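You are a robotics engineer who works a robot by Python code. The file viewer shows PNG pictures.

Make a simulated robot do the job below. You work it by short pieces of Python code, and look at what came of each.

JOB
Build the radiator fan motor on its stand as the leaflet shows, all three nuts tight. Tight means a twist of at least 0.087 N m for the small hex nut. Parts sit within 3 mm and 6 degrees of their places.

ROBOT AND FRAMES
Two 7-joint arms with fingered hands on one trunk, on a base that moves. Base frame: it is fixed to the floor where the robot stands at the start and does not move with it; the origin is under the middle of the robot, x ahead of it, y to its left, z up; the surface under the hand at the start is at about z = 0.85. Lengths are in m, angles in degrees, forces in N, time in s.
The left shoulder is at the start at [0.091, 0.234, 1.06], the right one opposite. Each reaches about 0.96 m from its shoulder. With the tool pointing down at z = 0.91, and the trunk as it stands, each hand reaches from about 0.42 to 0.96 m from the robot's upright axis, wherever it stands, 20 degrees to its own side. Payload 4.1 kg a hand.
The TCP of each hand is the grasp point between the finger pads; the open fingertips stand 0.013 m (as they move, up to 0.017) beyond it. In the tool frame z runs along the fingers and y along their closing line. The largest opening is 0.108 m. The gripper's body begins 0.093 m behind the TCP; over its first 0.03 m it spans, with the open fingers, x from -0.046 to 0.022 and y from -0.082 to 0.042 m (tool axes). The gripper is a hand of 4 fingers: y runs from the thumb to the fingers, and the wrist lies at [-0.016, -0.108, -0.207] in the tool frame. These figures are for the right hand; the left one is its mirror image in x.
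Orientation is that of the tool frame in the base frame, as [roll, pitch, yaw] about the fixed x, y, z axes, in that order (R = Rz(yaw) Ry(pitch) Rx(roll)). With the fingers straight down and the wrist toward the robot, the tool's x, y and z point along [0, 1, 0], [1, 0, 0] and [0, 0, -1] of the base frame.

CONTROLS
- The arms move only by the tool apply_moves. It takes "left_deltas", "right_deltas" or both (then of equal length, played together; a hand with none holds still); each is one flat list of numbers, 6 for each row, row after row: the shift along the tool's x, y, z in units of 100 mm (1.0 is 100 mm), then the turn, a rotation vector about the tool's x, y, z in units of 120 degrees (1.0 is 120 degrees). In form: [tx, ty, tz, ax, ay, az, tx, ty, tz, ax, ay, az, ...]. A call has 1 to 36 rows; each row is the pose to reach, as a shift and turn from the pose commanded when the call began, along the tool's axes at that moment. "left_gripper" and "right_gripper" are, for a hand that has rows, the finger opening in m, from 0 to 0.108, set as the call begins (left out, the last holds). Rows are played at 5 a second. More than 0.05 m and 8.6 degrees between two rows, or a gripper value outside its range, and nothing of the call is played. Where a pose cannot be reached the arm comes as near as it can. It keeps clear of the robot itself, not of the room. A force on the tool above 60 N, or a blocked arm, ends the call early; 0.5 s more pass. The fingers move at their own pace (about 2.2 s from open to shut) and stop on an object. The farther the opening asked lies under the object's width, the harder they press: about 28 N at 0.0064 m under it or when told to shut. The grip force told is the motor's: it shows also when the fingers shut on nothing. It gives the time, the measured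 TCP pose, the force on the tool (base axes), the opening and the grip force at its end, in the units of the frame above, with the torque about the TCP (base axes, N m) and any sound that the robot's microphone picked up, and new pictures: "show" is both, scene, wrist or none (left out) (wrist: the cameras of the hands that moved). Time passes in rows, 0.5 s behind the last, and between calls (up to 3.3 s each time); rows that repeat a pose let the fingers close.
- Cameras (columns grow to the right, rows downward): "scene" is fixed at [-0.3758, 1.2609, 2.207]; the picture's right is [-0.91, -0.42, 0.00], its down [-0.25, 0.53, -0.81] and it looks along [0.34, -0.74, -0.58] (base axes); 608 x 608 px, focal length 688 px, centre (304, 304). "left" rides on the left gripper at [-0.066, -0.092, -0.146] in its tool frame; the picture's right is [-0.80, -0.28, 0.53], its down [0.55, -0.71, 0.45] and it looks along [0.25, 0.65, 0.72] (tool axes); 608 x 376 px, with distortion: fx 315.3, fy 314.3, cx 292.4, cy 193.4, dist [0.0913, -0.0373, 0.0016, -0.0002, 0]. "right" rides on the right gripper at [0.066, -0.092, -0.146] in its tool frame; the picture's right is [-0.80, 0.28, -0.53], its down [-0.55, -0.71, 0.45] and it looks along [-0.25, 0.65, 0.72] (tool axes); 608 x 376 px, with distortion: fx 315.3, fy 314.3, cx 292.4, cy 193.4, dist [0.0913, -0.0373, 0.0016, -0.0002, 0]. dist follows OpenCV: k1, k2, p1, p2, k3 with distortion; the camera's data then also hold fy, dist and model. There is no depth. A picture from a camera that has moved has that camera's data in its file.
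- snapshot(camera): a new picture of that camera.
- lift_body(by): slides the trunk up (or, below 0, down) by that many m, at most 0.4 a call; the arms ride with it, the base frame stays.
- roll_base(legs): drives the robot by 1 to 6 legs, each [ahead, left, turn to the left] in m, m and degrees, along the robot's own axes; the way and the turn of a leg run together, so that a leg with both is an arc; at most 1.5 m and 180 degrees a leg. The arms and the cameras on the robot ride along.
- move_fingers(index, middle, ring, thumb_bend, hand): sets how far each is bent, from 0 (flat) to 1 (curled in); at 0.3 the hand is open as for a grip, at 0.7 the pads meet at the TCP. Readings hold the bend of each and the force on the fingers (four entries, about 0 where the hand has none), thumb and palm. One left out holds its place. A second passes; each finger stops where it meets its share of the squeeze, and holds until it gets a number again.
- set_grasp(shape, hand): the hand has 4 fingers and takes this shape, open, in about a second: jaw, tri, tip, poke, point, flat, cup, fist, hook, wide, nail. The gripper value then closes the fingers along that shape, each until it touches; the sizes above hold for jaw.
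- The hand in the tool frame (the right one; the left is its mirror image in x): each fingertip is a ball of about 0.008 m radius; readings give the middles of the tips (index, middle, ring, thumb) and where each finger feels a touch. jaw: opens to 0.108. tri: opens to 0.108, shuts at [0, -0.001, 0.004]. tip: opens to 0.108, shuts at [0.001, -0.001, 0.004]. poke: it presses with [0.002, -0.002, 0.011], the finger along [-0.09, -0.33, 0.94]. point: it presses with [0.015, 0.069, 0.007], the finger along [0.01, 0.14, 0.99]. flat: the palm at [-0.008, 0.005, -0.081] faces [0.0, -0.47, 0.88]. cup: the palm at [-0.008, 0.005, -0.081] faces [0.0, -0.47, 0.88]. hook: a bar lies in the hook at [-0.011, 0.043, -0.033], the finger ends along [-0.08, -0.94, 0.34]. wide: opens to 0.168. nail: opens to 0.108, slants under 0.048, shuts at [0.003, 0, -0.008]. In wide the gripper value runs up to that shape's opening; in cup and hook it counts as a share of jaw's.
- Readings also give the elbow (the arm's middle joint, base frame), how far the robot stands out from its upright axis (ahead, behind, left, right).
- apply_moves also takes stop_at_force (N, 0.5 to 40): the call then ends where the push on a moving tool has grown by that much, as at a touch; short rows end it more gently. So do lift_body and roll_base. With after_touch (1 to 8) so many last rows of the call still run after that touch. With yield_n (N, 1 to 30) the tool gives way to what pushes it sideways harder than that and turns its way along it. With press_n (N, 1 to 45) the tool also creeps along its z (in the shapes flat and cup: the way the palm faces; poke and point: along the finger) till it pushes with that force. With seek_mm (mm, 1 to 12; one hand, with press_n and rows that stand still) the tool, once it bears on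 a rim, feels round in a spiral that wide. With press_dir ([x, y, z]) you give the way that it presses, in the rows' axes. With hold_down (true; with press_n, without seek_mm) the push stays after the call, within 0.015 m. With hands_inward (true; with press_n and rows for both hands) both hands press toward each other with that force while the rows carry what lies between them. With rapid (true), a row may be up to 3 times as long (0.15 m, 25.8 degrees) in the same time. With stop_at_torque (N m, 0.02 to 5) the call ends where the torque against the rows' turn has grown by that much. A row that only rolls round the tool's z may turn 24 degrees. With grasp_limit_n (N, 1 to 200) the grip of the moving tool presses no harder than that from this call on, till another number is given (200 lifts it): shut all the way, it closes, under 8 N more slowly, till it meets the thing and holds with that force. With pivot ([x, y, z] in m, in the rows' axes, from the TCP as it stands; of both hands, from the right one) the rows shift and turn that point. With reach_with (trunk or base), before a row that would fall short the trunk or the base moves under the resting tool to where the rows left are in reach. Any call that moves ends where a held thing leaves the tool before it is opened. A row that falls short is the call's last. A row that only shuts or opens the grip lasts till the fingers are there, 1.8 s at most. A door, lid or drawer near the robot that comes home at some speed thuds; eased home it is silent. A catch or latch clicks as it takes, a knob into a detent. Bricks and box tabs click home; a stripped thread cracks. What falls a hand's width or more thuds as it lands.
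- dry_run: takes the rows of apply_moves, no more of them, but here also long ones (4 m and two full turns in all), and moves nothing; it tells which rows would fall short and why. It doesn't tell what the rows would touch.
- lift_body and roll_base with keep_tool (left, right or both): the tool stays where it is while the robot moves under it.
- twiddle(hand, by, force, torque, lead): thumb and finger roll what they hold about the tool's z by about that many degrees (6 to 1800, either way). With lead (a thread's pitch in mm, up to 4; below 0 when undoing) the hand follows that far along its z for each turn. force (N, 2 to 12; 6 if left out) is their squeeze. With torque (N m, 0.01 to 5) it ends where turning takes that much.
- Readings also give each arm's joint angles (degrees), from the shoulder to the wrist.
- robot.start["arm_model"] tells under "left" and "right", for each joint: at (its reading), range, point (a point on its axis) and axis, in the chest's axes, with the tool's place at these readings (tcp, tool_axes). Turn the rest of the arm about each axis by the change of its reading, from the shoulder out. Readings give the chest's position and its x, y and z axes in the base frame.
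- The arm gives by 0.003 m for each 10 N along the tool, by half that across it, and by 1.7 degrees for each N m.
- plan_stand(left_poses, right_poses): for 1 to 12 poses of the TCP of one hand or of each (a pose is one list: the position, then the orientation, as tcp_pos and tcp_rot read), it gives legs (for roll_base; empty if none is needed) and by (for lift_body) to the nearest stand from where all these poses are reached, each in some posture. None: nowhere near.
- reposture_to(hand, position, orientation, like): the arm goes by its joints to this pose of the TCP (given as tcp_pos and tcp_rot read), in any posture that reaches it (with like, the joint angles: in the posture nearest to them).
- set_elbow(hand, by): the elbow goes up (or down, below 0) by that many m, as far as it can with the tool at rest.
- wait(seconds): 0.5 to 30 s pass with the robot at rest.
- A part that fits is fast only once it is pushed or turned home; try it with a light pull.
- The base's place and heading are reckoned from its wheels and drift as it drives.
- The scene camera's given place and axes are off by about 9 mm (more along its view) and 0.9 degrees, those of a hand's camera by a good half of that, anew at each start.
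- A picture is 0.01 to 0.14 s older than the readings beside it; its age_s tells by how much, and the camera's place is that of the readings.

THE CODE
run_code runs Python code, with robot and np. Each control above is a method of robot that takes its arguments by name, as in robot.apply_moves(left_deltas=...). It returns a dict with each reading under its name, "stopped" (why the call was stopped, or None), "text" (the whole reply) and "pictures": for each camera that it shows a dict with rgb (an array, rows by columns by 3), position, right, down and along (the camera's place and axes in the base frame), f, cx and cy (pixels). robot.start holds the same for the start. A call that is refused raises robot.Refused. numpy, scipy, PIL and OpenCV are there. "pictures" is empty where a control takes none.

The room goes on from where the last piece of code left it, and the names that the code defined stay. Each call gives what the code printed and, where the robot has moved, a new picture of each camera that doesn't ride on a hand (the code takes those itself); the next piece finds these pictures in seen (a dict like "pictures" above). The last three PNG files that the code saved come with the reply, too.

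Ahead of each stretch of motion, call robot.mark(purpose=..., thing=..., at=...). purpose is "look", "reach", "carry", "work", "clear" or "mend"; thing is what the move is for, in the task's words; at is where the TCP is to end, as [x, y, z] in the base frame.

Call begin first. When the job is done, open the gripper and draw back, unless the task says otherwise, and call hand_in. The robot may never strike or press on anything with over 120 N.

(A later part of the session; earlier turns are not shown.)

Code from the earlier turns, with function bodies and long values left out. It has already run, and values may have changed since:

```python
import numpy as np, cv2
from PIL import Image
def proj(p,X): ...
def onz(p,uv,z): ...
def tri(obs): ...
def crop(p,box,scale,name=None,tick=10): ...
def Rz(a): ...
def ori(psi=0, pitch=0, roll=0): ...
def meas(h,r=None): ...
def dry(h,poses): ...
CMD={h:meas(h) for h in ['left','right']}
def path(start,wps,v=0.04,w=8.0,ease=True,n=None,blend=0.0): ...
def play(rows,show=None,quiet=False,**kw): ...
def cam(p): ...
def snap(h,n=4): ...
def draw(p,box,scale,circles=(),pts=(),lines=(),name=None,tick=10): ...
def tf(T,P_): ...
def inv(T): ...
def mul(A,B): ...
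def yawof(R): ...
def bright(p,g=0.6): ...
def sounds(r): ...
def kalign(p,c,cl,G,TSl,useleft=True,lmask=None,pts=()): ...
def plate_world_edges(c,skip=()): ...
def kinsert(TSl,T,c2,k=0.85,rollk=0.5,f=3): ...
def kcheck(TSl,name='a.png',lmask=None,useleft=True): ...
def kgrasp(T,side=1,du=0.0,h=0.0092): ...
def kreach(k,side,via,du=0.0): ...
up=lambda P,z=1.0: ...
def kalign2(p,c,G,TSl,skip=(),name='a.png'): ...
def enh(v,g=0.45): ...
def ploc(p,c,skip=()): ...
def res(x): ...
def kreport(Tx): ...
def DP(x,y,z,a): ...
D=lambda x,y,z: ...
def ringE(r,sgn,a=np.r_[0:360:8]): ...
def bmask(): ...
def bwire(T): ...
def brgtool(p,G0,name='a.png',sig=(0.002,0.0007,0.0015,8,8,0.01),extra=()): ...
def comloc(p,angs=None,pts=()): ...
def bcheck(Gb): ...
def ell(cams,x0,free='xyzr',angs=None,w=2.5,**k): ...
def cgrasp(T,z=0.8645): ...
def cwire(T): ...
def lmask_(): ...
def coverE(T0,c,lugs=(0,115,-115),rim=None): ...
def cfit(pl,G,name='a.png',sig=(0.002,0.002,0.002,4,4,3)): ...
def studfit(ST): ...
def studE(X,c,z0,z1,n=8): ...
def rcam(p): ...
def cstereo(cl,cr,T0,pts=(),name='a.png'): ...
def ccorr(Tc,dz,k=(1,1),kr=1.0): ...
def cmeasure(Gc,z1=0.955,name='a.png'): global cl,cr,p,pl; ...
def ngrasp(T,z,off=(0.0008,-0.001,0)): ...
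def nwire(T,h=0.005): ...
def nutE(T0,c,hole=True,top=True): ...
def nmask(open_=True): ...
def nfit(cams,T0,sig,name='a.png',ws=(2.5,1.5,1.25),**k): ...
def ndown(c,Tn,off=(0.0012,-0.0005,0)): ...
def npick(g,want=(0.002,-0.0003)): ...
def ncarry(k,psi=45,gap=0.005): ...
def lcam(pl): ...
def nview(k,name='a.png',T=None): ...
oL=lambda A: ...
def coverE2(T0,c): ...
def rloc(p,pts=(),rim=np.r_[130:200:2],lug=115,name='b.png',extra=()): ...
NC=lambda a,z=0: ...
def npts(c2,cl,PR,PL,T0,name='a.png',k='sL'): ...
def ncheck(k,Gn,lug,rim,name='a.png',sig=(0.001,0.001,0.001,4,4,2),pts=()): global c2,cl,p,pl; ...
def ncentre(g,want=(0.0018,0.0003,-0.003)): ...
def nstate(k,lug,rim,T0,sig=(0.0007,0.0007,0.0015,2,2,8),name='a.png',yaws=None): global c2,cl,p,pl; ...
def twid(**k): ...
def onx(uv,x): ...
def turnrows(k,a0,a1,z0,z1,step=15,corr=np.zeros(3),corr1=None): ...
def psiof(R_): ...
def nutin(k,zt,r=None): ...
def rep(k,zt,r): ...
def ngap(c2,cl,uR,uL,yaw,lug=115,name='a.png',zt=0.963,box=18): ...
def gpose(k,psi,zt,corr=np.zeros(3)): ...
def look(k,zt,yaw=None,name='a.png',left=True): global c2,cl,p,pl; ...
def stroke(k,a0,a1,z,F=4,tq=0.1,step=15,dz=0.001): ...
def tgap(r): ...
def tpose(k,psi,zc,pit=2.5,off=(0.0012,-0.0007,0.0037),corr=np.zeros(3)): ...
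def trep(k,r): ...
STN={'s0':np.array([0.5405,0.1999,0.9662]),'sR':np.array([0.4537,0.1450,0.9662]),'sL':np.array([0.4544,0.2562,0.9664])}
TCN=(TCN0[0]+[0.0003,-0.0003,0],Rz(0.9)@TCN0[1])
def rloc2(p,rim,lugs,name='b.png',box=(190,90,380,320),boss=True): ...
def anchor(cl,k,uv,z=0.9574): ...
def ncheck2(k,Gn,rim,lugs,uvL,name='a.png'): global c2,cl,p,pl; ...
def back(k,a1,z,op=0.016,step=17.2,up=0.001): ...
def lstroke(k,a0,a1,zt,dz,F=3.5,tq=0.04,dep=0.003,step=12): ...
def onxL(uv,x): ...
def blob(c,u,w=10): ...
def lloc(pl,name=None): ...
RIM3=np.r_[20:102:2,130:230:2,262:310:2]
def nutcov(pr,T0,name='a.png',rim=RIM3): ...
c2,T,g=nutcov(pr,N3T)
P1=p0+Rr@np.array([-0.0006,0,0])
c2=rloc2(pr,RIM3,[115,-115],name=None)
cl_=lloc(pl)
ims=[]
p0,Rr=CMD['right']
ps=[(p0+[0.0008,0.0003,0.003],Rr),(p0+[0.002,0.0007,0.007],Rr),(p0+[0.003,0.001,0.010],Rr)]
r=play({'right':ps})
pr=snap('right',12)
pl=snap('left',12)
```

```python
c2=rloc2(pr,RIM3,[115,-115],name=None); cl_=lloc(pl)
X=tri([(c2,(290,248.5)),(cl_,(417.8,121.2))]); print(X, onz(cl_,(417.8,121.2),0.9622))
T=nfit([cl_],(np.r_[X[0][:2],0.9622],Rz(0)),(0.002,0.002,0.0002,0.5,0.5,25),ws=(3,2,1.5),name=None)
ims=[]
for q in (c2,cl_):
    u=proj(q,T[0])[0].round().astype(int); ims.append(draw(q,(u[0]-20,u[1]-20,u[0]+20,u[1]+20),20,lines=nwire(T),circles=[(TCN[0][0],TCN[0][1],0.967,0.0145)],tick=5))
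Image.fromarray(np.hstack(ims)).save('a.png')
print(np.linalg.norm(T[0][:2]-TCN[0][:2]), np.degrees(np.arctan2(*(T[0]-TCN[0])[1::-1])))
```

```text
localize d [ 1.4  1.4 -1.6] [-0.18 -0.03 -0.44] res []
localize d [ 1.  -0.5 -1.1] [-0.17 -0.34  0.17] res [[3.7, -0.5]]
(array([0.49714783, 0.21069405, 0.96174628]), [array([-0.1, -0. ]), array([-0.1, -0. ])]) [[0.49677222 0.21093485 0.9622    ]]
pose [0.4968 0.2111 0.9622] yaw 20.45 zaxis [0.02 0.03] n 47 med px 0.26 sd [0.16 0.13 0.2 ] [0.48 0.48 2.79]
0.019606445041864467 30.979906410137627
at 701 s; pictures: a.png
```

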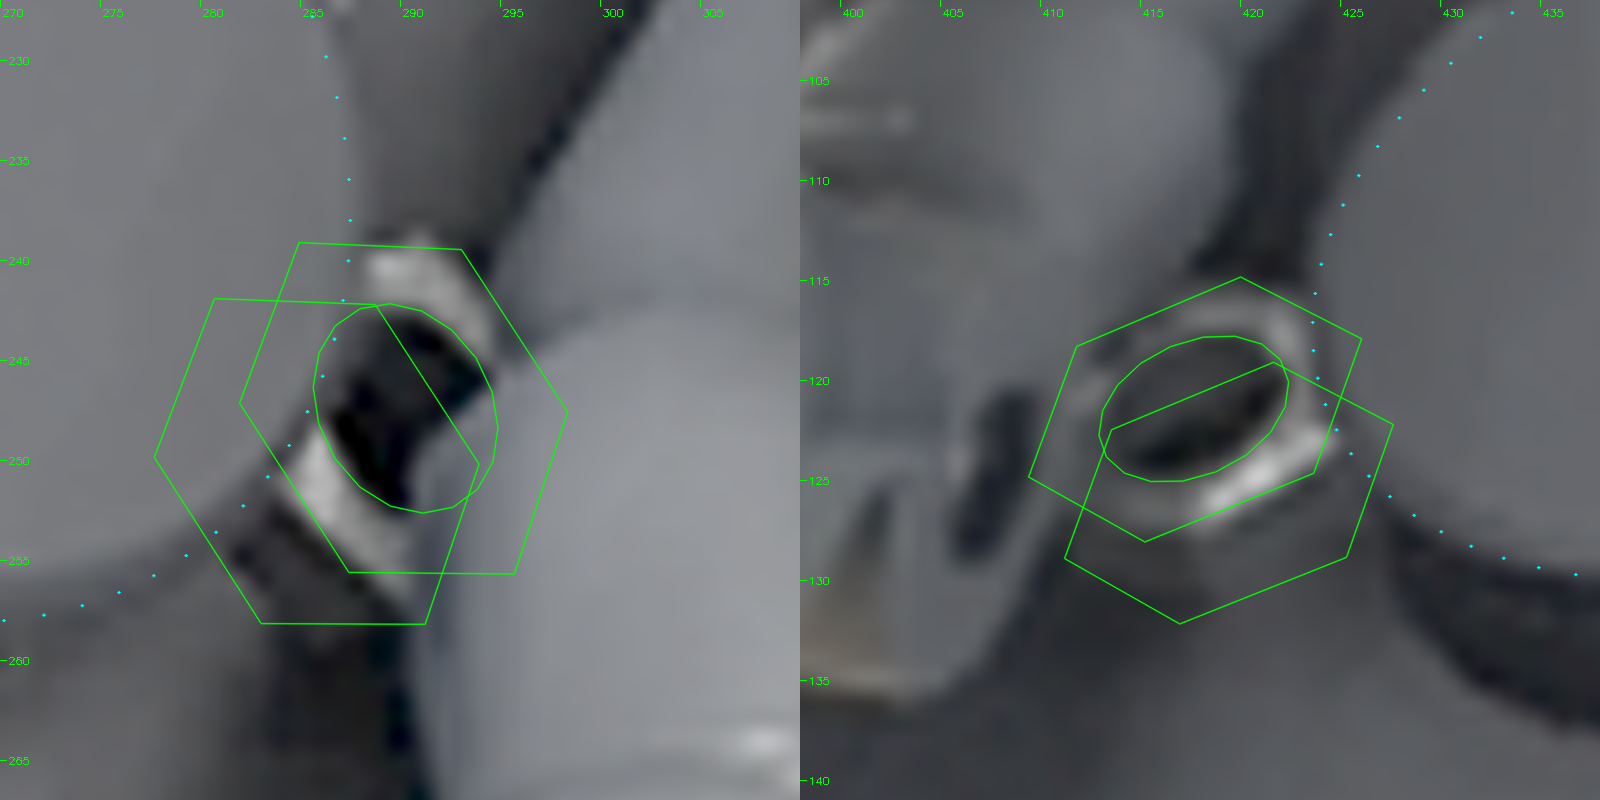

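```python
N3T=(np.array([0.4970,0.2109,0.9621]),Rz(28)); R_=ori(120); Nc=np.r_[N3T[0][:2],0.9574]
Ph=Nc-R_@np.array([0.0046,0.002,0])+[0,0,0.0045]-np.array([0.0008,0.0014,0])
p0,Rr=CMD['right']; Pm=np.r_[Ph[:2],p0[2]]
ps=[(p0,Rr),((p0+Pm)/2,ori(115)),(Pm,R_),((Pm+Ph)/2,R_),(Ph,R_)]
print(dry('right',ps)[:60], dry('right',[(Ph+0.032*np.array([0.5,-0.866,0]),R_)])[:60])
robot.mark(purpose='mend',thing='third hex nut (lies against the boss)',at=[float(v) for v in Ph])
r=play({'right':ps},right_gripper=0.02); sounds(r); print(r['right_fingertips'])
pr=snap('right',12); c2,T,g=nutcov(pr,N3T); print('boss in tool',(tf(inv(c2['T']),TCN[0])[0]*1000).round(1))
```

```text
every row is in reach
right fingertips at the last pose, as  every row is in reach
right fingertips at the last pose, as 
t=703.4 stopped=None
 right p=[0.5015, 0.2117, 0.9604] rpy=[-179.7, -0.1, -150.0] psi=120.0 F=[-0.3, 0.1, -0.2] T=[-0.01, 0.02, -0.01] open=0.0192 gf=0.1 elbow=[0.4051, -0.1808, 1.1398] q=[104.2, 6.9, -64.6, 62.8, 121.5, -72.2, -44.0]
  right joints allow a turn about the tool's z of: [90.0, -20.0]
  meas-cmd right [ 0.3  1.6 -1.5] [-0.31 -0.06  0.  ]
[[0.0019, 0.0177, -0.0072], [-0.0087, -0.0043, -0.051], [-0.0273, -0.008, -0.0592], [-0.0002, -0.0179, -0.0085]]
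localize d [ 0.2  0.7 -0.6] [-0.29 -0.03 -0.41] res []
pose [0.4971 0.2111 0.9621] yaw 35.97 zaxis [ 0.07 -0.09] n 43 med px 0.15 sd [0.06 0.1  0.1 ] [0.29 0.3  2.28]
nut top in tool [ 4.71  1.52 -2.58] yaw rel -23.605299656723645 tcp vis [0.502  0.2121 0.9595]
boss in tool [24.6  1.2  2.2]
at 703 s; pictures: scene, b.png, a.png
```

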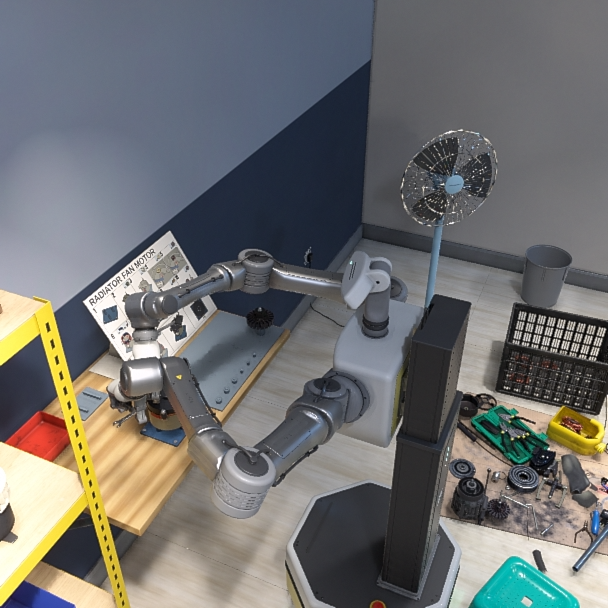

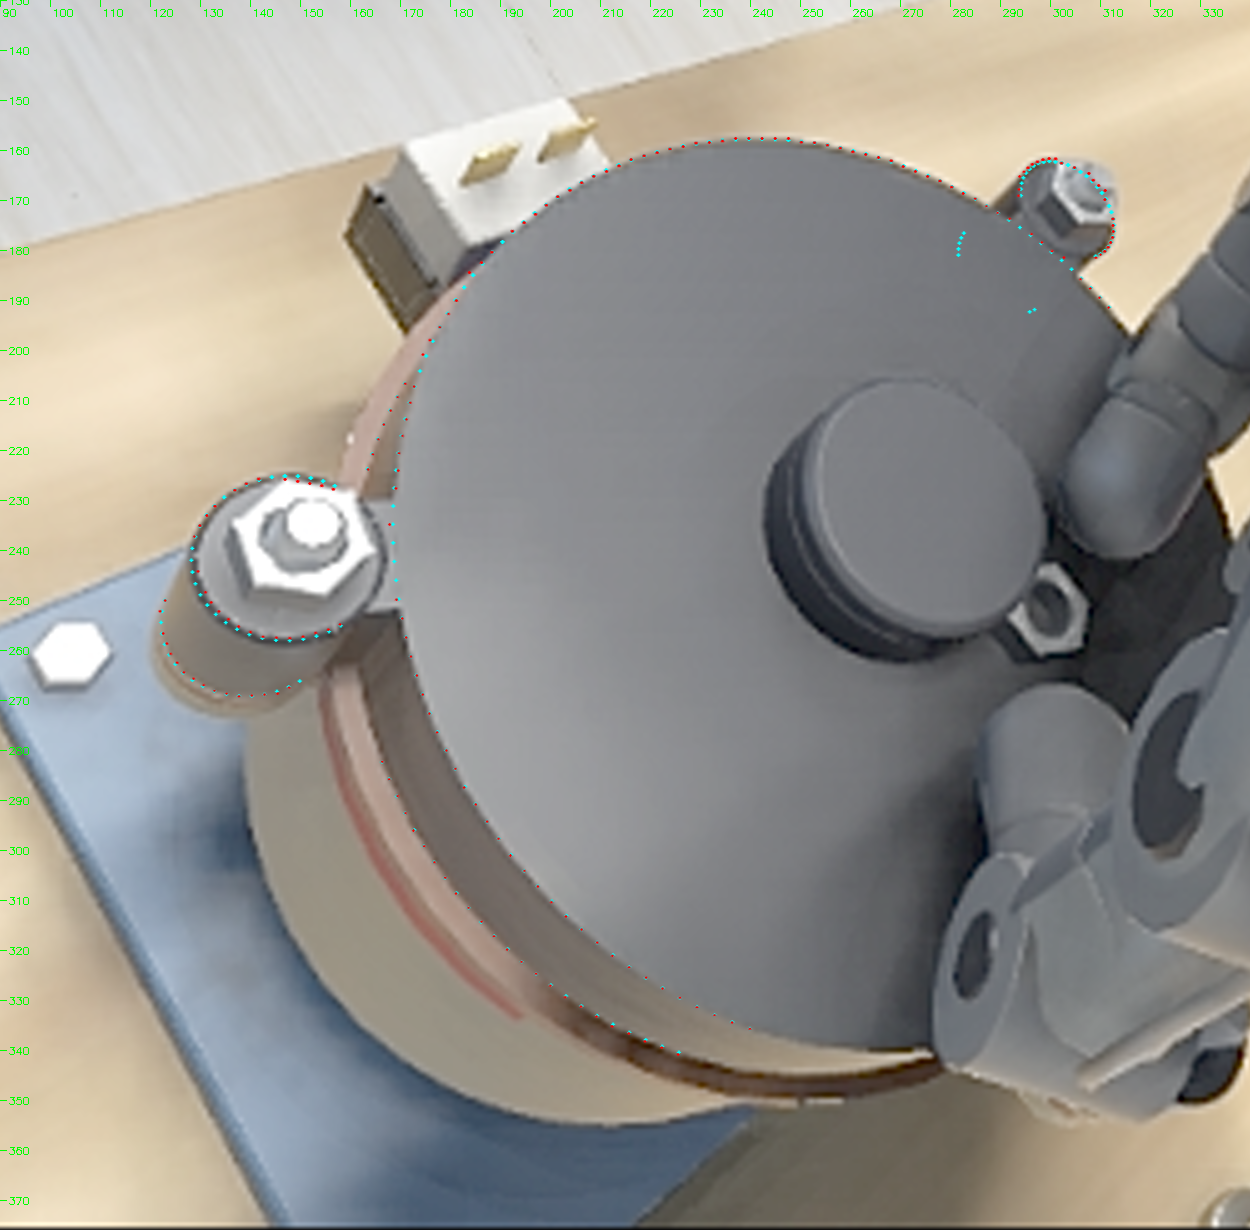

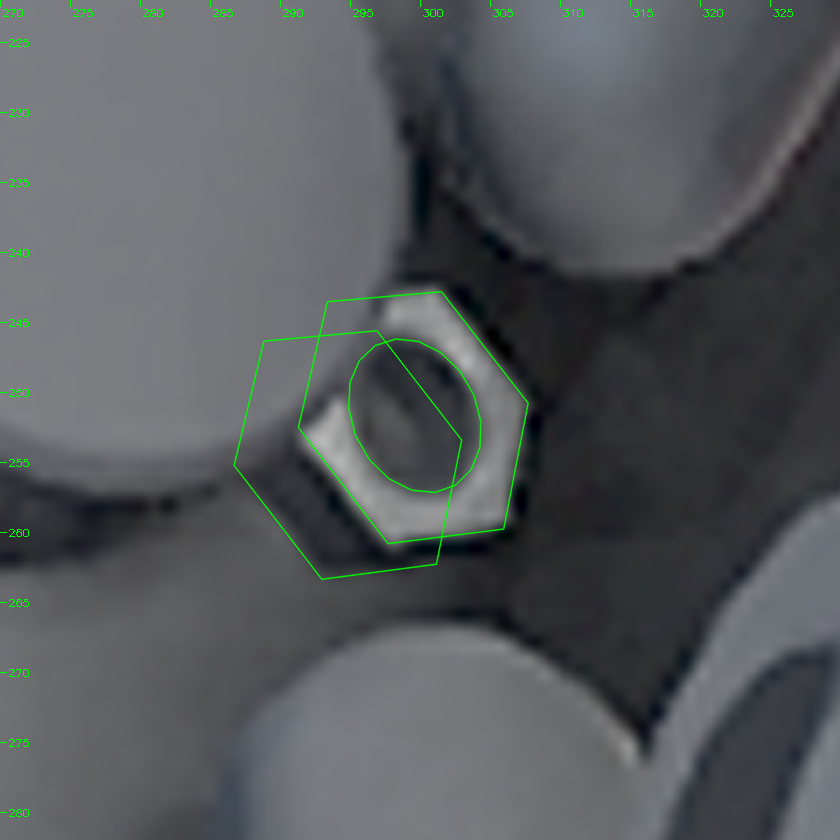

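```python
p0,Rr=CMD['right']
sh=[(1.0,-2),(1.9,-5.5),(1.5,-9),(0.7,-12.5),(0.4,-16),(0.6,-19.5),(1.3,-23),(2.0,-26.5),(2.4,-30),(2.4,-32)]
p0=meas('right')[0]*0+p0
ps=[(p0+Rr@np.array([x,y,0])/1000,Rr) for x,y in sh]
robot.mark(purpose='mend',thing='third hex nut (draw it off the boss)',at=[float(v) for v in ps[-1][0]])
r=play({'right':ps},press_n=1.5); sounds(r); print(r['right_finger forces'],r['right_fingertips'])
pr=snap('right',12); pl=snap('left',12)
Image.fromarray(np.hstack([crop(cam(bright(pr,0.45)),(250,200,350,300),9),crop(cam(bright(pl,0.45)),(375,55,475,155),9)])).save('b.png')
```

```text
CMD reset to measured
t=705.8 stopped=None
 right p=[0.5146, 0.1813, 0.9591] rpy=[-179.9, -0.2, -150.1] psi=119.9 F=[1.4, 1.4, 1.4] T=[0.05, -0.02, -0.07] open=0.0195 gf=0.0 elbow=[0.4157, -0.2076, 1.1341] q=[102.2, 10.6, -64.3, 65.8, 121.2, -73.0, -44.6]
  right joints allow a turn about the tool's z of: [120.0, -30.0]
  meas-cmd right [0. 0. 0.] [0. 0. 0.]
[0.1, 0.0, 0.0, 0.1, 0.0, 0.0] [[0.0019, 0.0177, -0.0072], [-0.0087, -0.0043, -0.051], [-0.0273, -0.008, -0.0592], [-0.0002, -0.0179, -0.0085]]
at 706 s; pictures: scene, b.png
```

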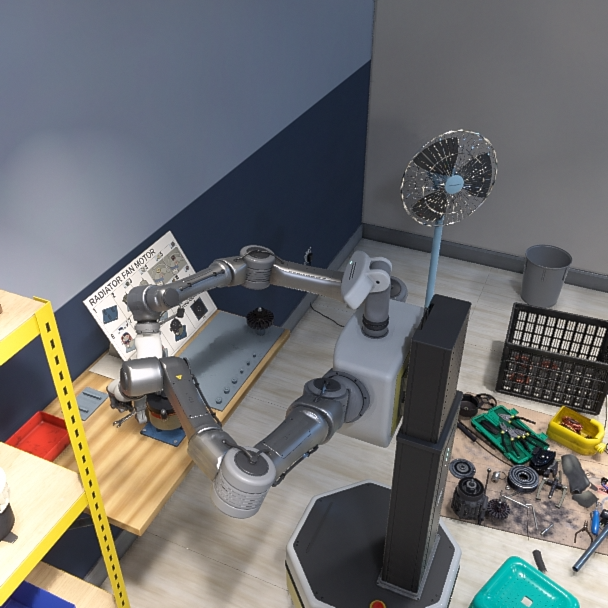

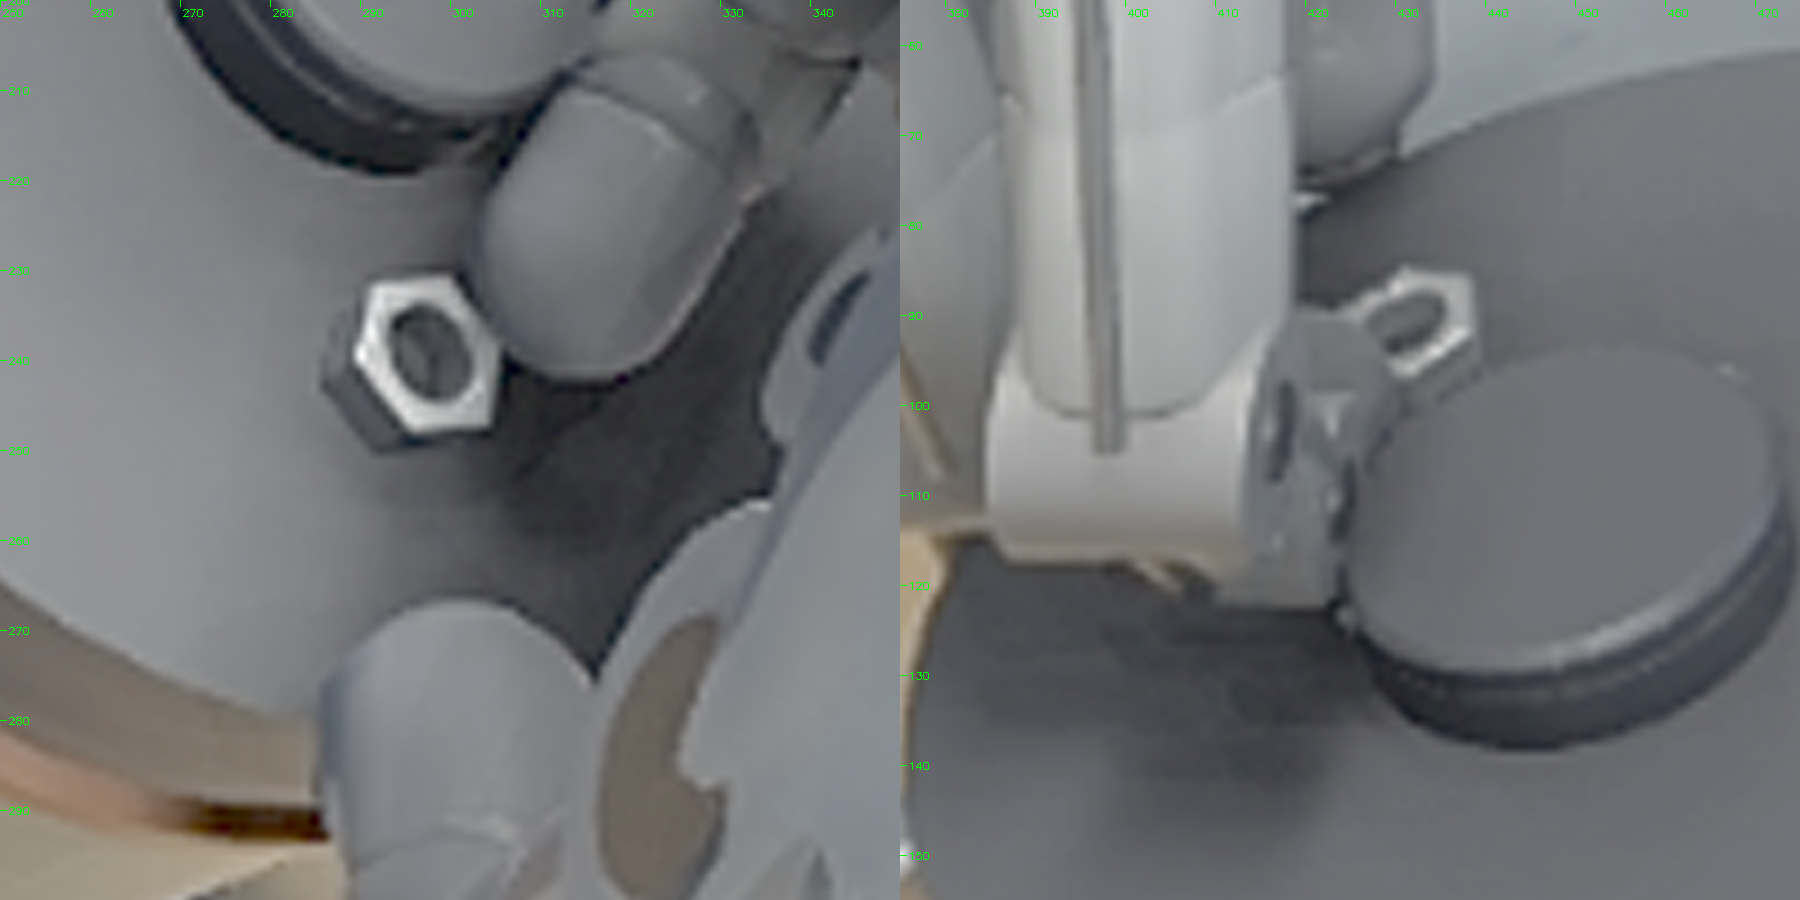

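```python
c2=rloc2(pr,RIM3,[115,-115],name=None); X=onz(c2,(297.7,239),0.9621)[0]
c2,T,g=nutcov(pr,(X,Rz(35))); N3T=T
print(np.linalg.norm(T[0][:2]-TCN[0][:2]), np.degrees(np.arctan2(*(T[0]-TCN[0])[1::-1])))
```

```text
localize d [ 0.3  1.2 -0.4] [-0.26 -0.2  -0.41] res []
localize d [ 0.3  1.2 -0.4] [-0.26 -0.2  -0.41] res []
pose [0.5046 0.1855 0.9621] yaw 36.12 zaxis [-0.   -0.09] n 53 med px 0.14 sd [0.05 0.1  0.1 ] [0.29 0.29 1.92]
nut top in tool [ 8.66  7.39 -3.46] yaw rel -23.405557622925784 tcp vis [0.5158 0.1833 0.9587]
0.029102736361075295 -32.23141365940737
at 706 s; pictures: b.png, a.png
```

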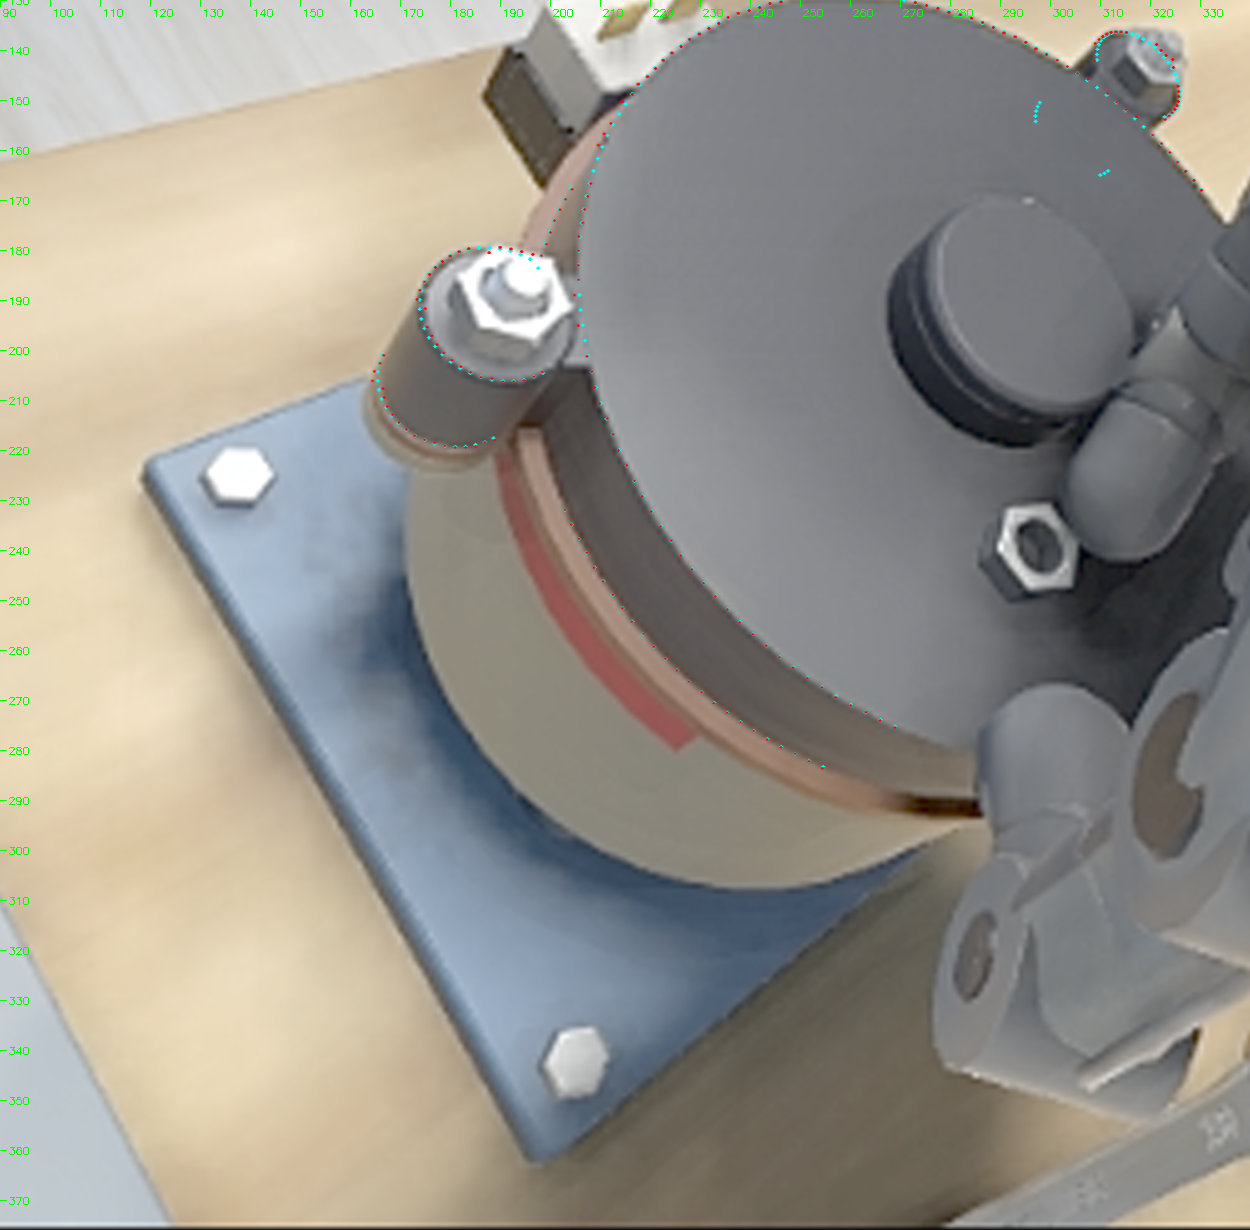

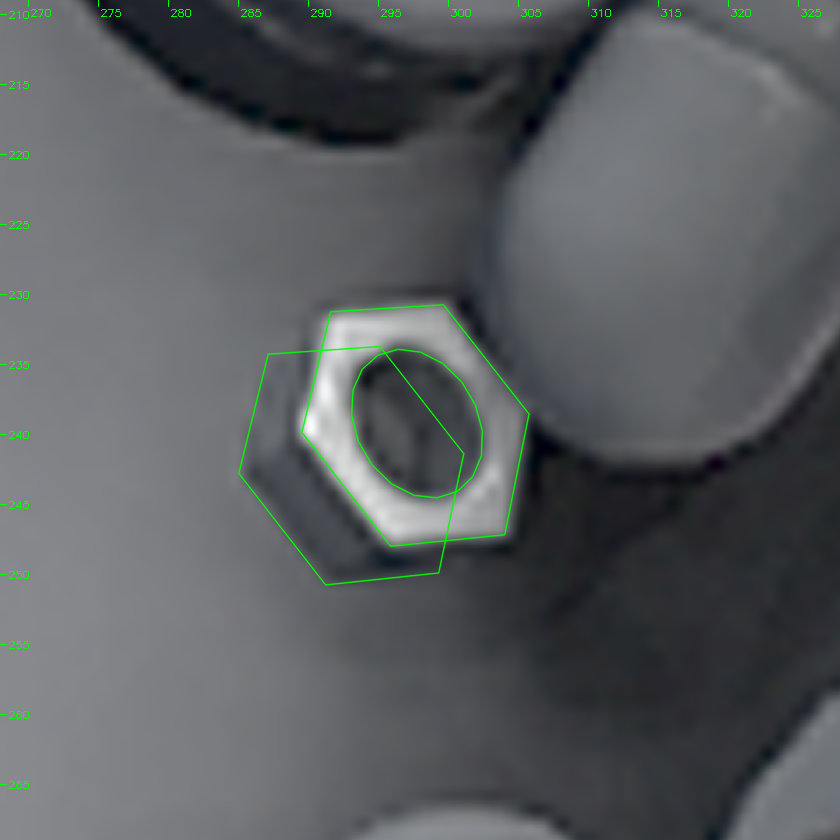

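```python
R_=ori(43); G=np.array([0.0012,-0.0004,0]); Nc=np.r_[N3T[0][:2],0.9574]
Ph=Nc-R_@G+[0,0,0.0065]-np.array([0.0005,0.001,0])
p0,Rr=CMD['right']
ps=[(p0+Rr@np.array([-0.001,0.0015,-0.005]),Rr)]+path((p0+Rr@np.array([-0.001,0.0015,-0.005]),Rr),[(np.r_[(p0[:2]*0.7+Ph[:2]*0.3),0.971],ori(105)),(np.r_[Ph[:2],0.971],ori(58)),(Ph,R_)],0.008,8.2,True,blend=0.4)
print(len(ps),dry('right',ps)[:60])
robot.mark(purpose='reach',thing='third hex nut',at=[float(v) for v in Nc-R_@G])
r=play({'right':ps}); sounds(r); print(r['right_fingertips'])
pr=snap('right',12)
RIM4=np.r_[14:102:2,130:230:2,262:346:2]
def nutcov(pr,T0,name='a.png',rim=RIM4,lugs=(115,-115)):
    c2=rloc2(pr,rim,lugs,name='b.png',box=(120,110,370,376))
    T=nfit([c2],T0,(0.002,0.002,0.0001,0.3,0.3,10),ws=(3,2,1.5),name=name)
    g=mul(inv(c2['T']),T); print('nut top in tool',(g[0]*1000).round(2),'yaw rel',(yawof(T[1])-psiof(c2['T'][1])+30)%60-30,'tcp vis',c2['T'][0].round(4),'stud in tool',(tf(inv(c2['T']),STN['s0'])[0]*1000).round(1))
    return c2,T,g
c2,T,g=nutcov(pr,N3T)
```

```text
12 every row is in reach
right fingertips at the last pose, as 
t=708.8 stopped=None
 right p=[0.504, 0.1837, 0.9649] rpy=[179.9, -0.3, 133.2] psi=43.2 F=[-0.7, -0.8, 0.5] T=[0.01, 0.02, 0.01] open=0.0195 gf=0.2 elbow=[0.3699, -0.2298, 1.274] q=[123.7, 20.1, -97.5, 100.2, 80.9, -43.9, 74.6]
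  right joints allow a turn about the tool's z of: [40.0, -110.0]
  meas-cmd right [-1.2 -0.2  1. ] [0.29 0.13 0.2 ]
[[0.0028, 0.0175, -0.0079], [-0.0087, -0.0043, -0.051], [-0.0273, -0.008, -0.0592], [-0.0002, -0.0179, -0.0085]]
localize d [ 0.9  0.9 -1.1] [-0.18 -0.31 -0.36] res []
pose [0.5047 0.1852 0.9621] yaw 35.91 zaxis [-0.1  -0.08] n 44 med px 0.14 sd [0.1  0.06 0.1 ] [0.3  0.29 2.4 ]
nut top in tool [ 0.55 -0.53  1.11] yaw rel -6.9618354979767005 tcp vis [0.5054 0.1852 0.9632] stud in tool [-12.6  35.3  -2.9]
at 709 s; pictures: scene, b.png, a.png
```

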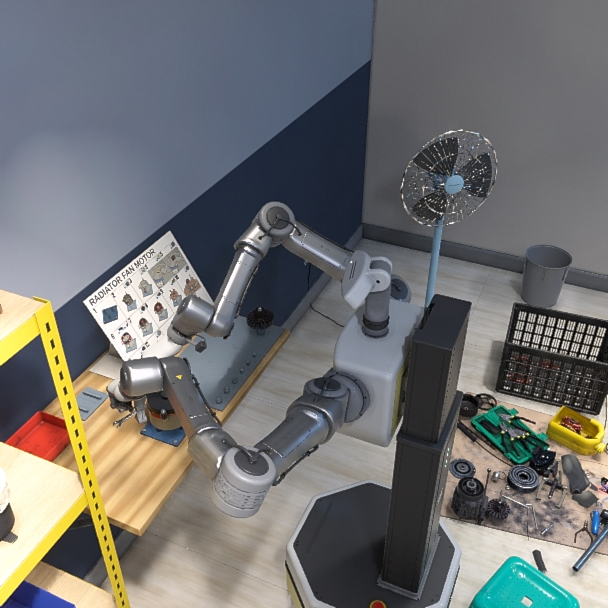

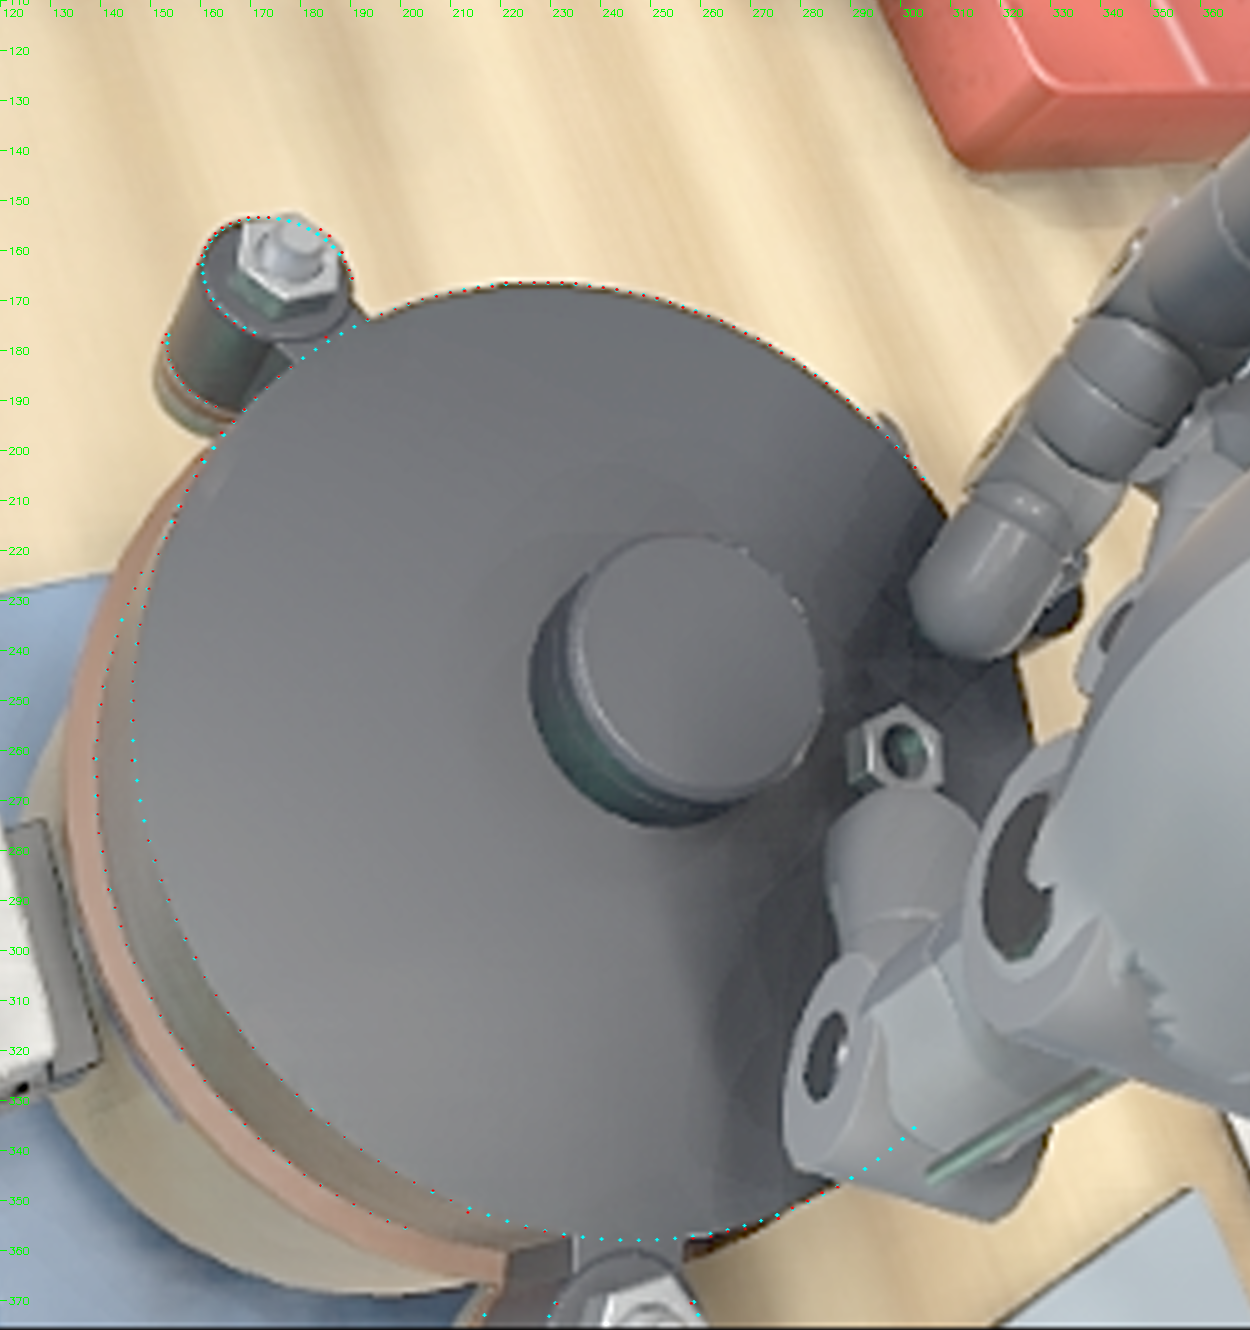

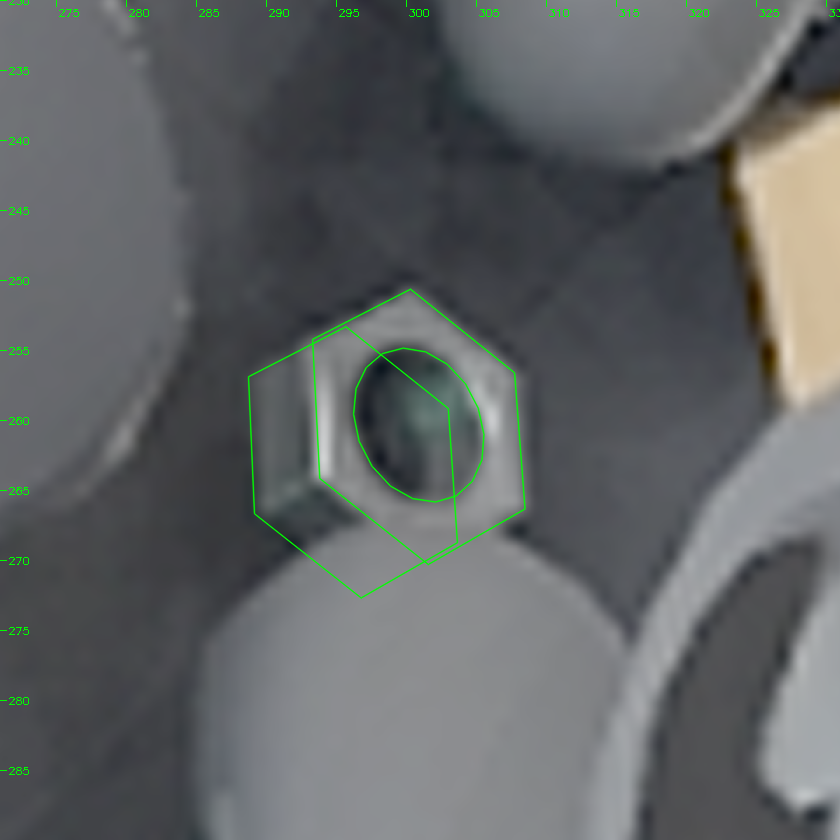

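```python
p0,Rr=CMD['right']; P1=p0+Rr@np.array([-0.0003,0,0.002])
r=play({'right':[(P1,ori(41.5))]*5},press_n=3); sounds(r); print(r['right_finger forces'],r['right_fingertips'])
pr=snap('right',12); c2,T,g=nutcov(pr,N3T,lugs=(115,))
```

```text
CMD reset to measured
t=710.2 stopped=None
 right p=[0.5045, 0.1846, 0.9588] rpy=[180.0, -0.1, 131.6] psi=41.6 F=[0.0, 0.5, 3.0] T=[0.03, 0.04, 0.04] open=0.0203 gf=0.1 elbow=[0.3694, -0.2226, 1.2679] q=[123.5, 19.6, -98.0, 100.3, 79.6, -44.4, 77.1]
  left_mean force: [-0.1, -0.04, -0.1]
  right_mean force: [0.03, -0.28, 1.97]
  right_touch: [[0.0065, 0.0142, 0.0002], None, None, None]
  right joints allow a turn about the tool's z of: [40.0, -110.0]
  meas-cmd right [0. 0. 0.] [0. 0. 0.]
[0.5, 0.0, 0.0, 0.0, 0.2, 0.1] [[0.0019, 0.0164, -0.0085], [-0.0087, -0.0043, -0.051], [-0.0273, -0.008, -0.0592], [0.001, -0.0178, -0.0089]]
localize d [ 1.1  1.2 -0.9] [-0.09 -0.3  -0.31] res []
pose [0.5046 0.1852 0.9621] yaw 37.07 zaxis [-0.06 -0.07] n 48 med px 0.11 sd [0.1  0.05 0.1 ] [0.3  0.29 2.1 ]
nut top in tool [ 0.83 -1.16 -4.61] yaw rel -4.3117124960727296 tcp vis [0.506  0.1854 0.9575] stud in tool [-11.4  35.1  -8.5]
at 710 s; pictures: scene, b.png, a.png
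```

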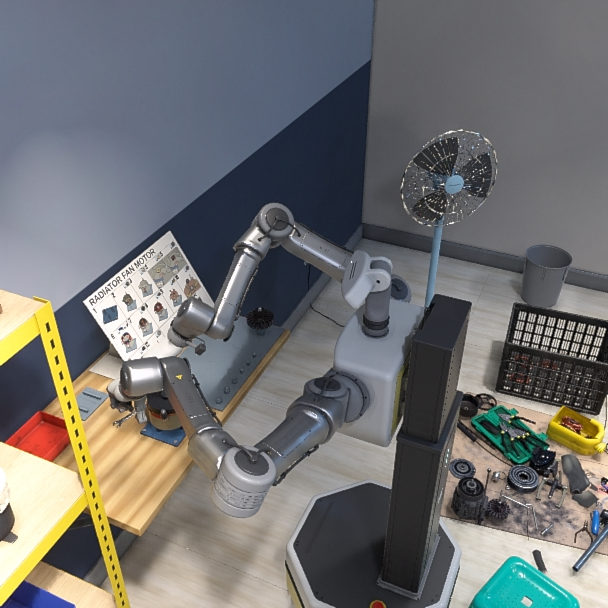

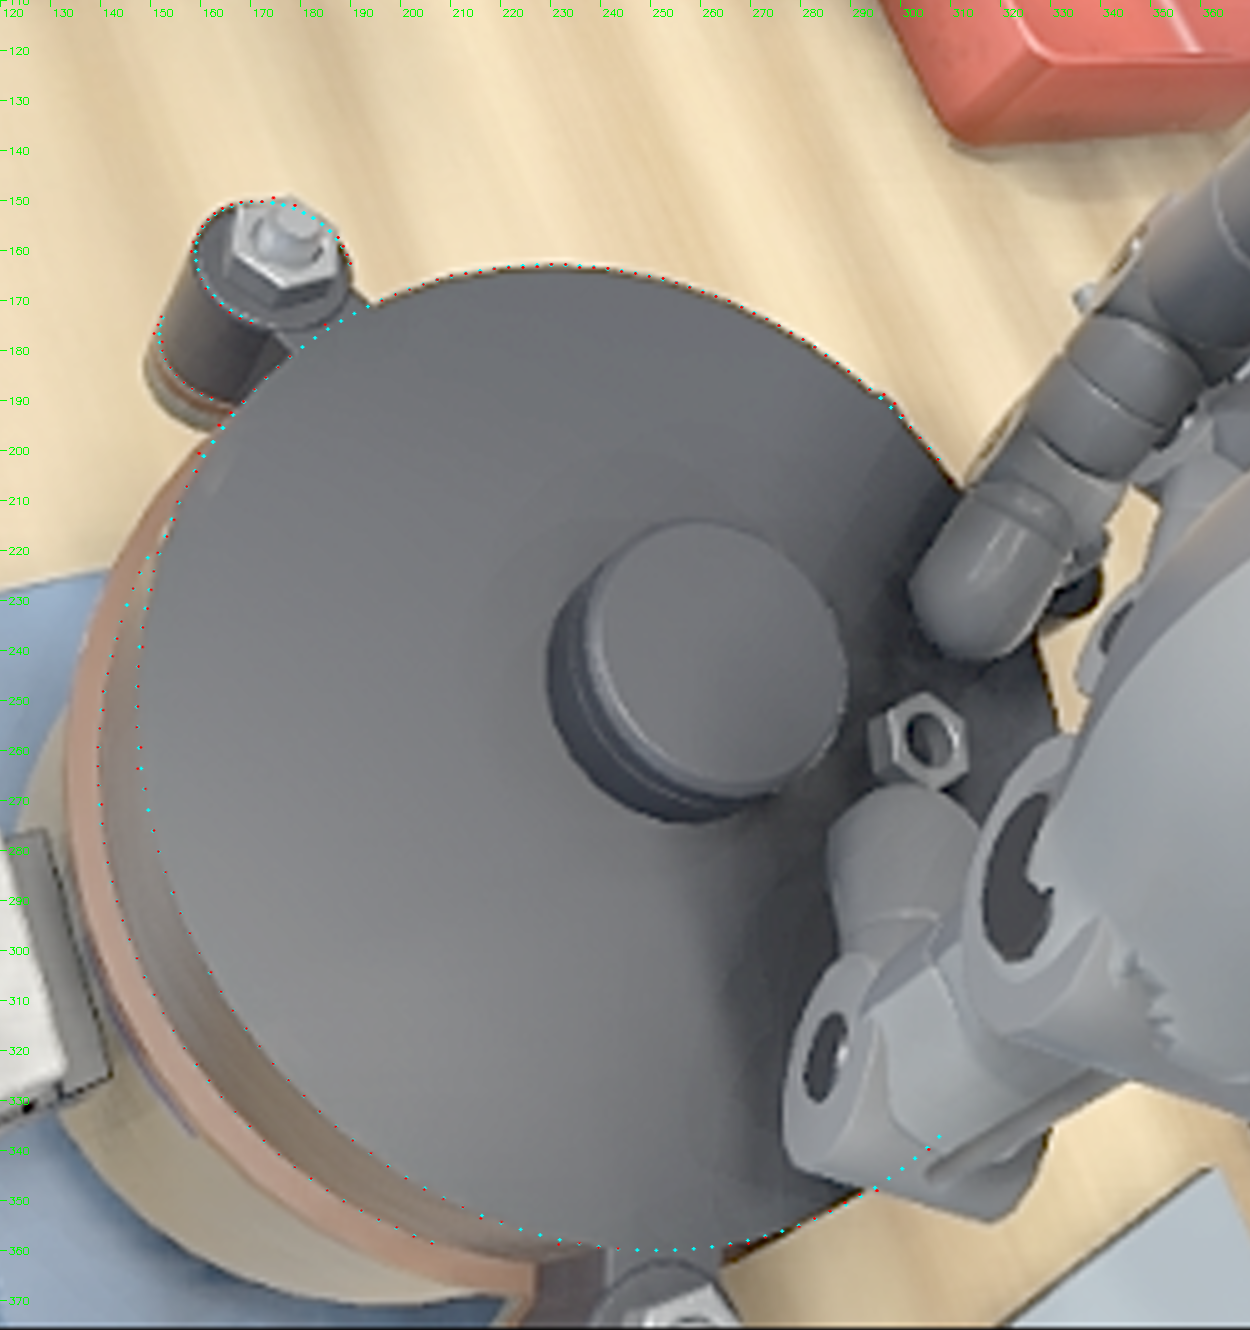

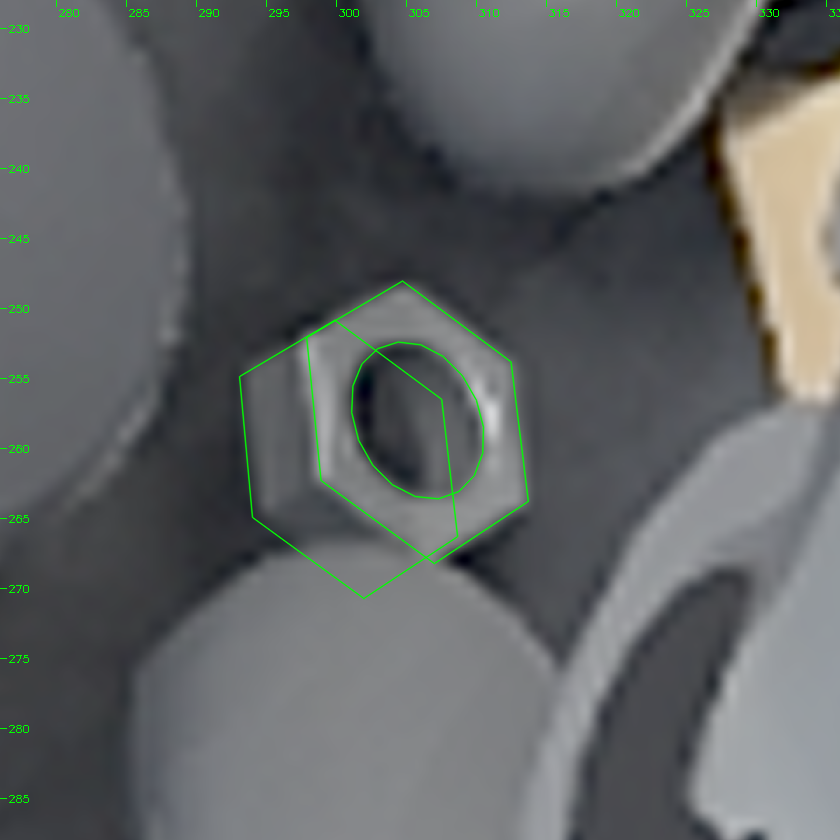

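```python
p0,Rr=CMD['right']; P1=p0+Rr@np.array([0,-0.0006,0])
r=play({'right':[(P1,Rr)]*3},press_n=3,right_gripper=0.0,grasp_limit_n=4.5); sounds(r); print(r['right_finger forces'],r['right_fingertips'],tgap(r))
pr=snap('right',12); c2=rloc2(pr,RIM4,[115],name=None); pl=snap('left',12); cl_=lloc(pl)
ims=[]
for q in (c2,cl_):
    u=proj(q,T[0])[0].round().astype(int); ims.append(draw(q,(u[0]-20,u[1]-20,u[0]+20,u[1]+20),20,lines=nwire(T),tick=5))
Image.fromarray(np.hstack(ims)).save('a.png'); print((mul(inv(c2['T']),T)[0]*1000).round(2))
```

```text
CMD reset to measured
t=711.3 stopped=None
 right p=[0.5036, 0.1856, 0.9596] rpy=[-179.9, -0.1, 131.8] psi=41.8 F=[-0.6, -0.7, 1.3] T=[-0.02, 0.05, 0.0] open=0.0018 gf=4.4 elbow=[0.3694, -0.2226, 1.2679] q=[123.5, 19.6, -97.9, 100.3, 80.0, -44.5, 76.8]
  left_mean force: [0.01, -0.3, 0.27]
  right_mean force: [0.94, -0.42, 3.65]
  right_touch: [[0.0076, 0.004, -0.0007], None, None, [0.0076, -0.004, -0.0005]]
  right joints allow a turn about the tool's z of: [40.0, -110.0]
  meas-cmd right [0. 0. 0.] [0. 0. 0.]
[1.8, 0.0, 0.1, 0.1, 0.9, 0.0] [[0.003, 0.0084, -0.0079], [-0.0087, -0.0043, -0.051], [-0.027, -0.0076, -0.06], [0.0019, -0.0089, -0.0095]] 17.3
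localize d [ 1.8  1.1 -1.1] [-0.17 -0.29 -0.44] res []
localize d [ 0.7  0.4 -1.4] [-0.2  -0.2   0.14] res [[3.9, -1.7]]
[ 0.55 -0.72 -3.99]
at 711 s; pictures: scene, a.png
```

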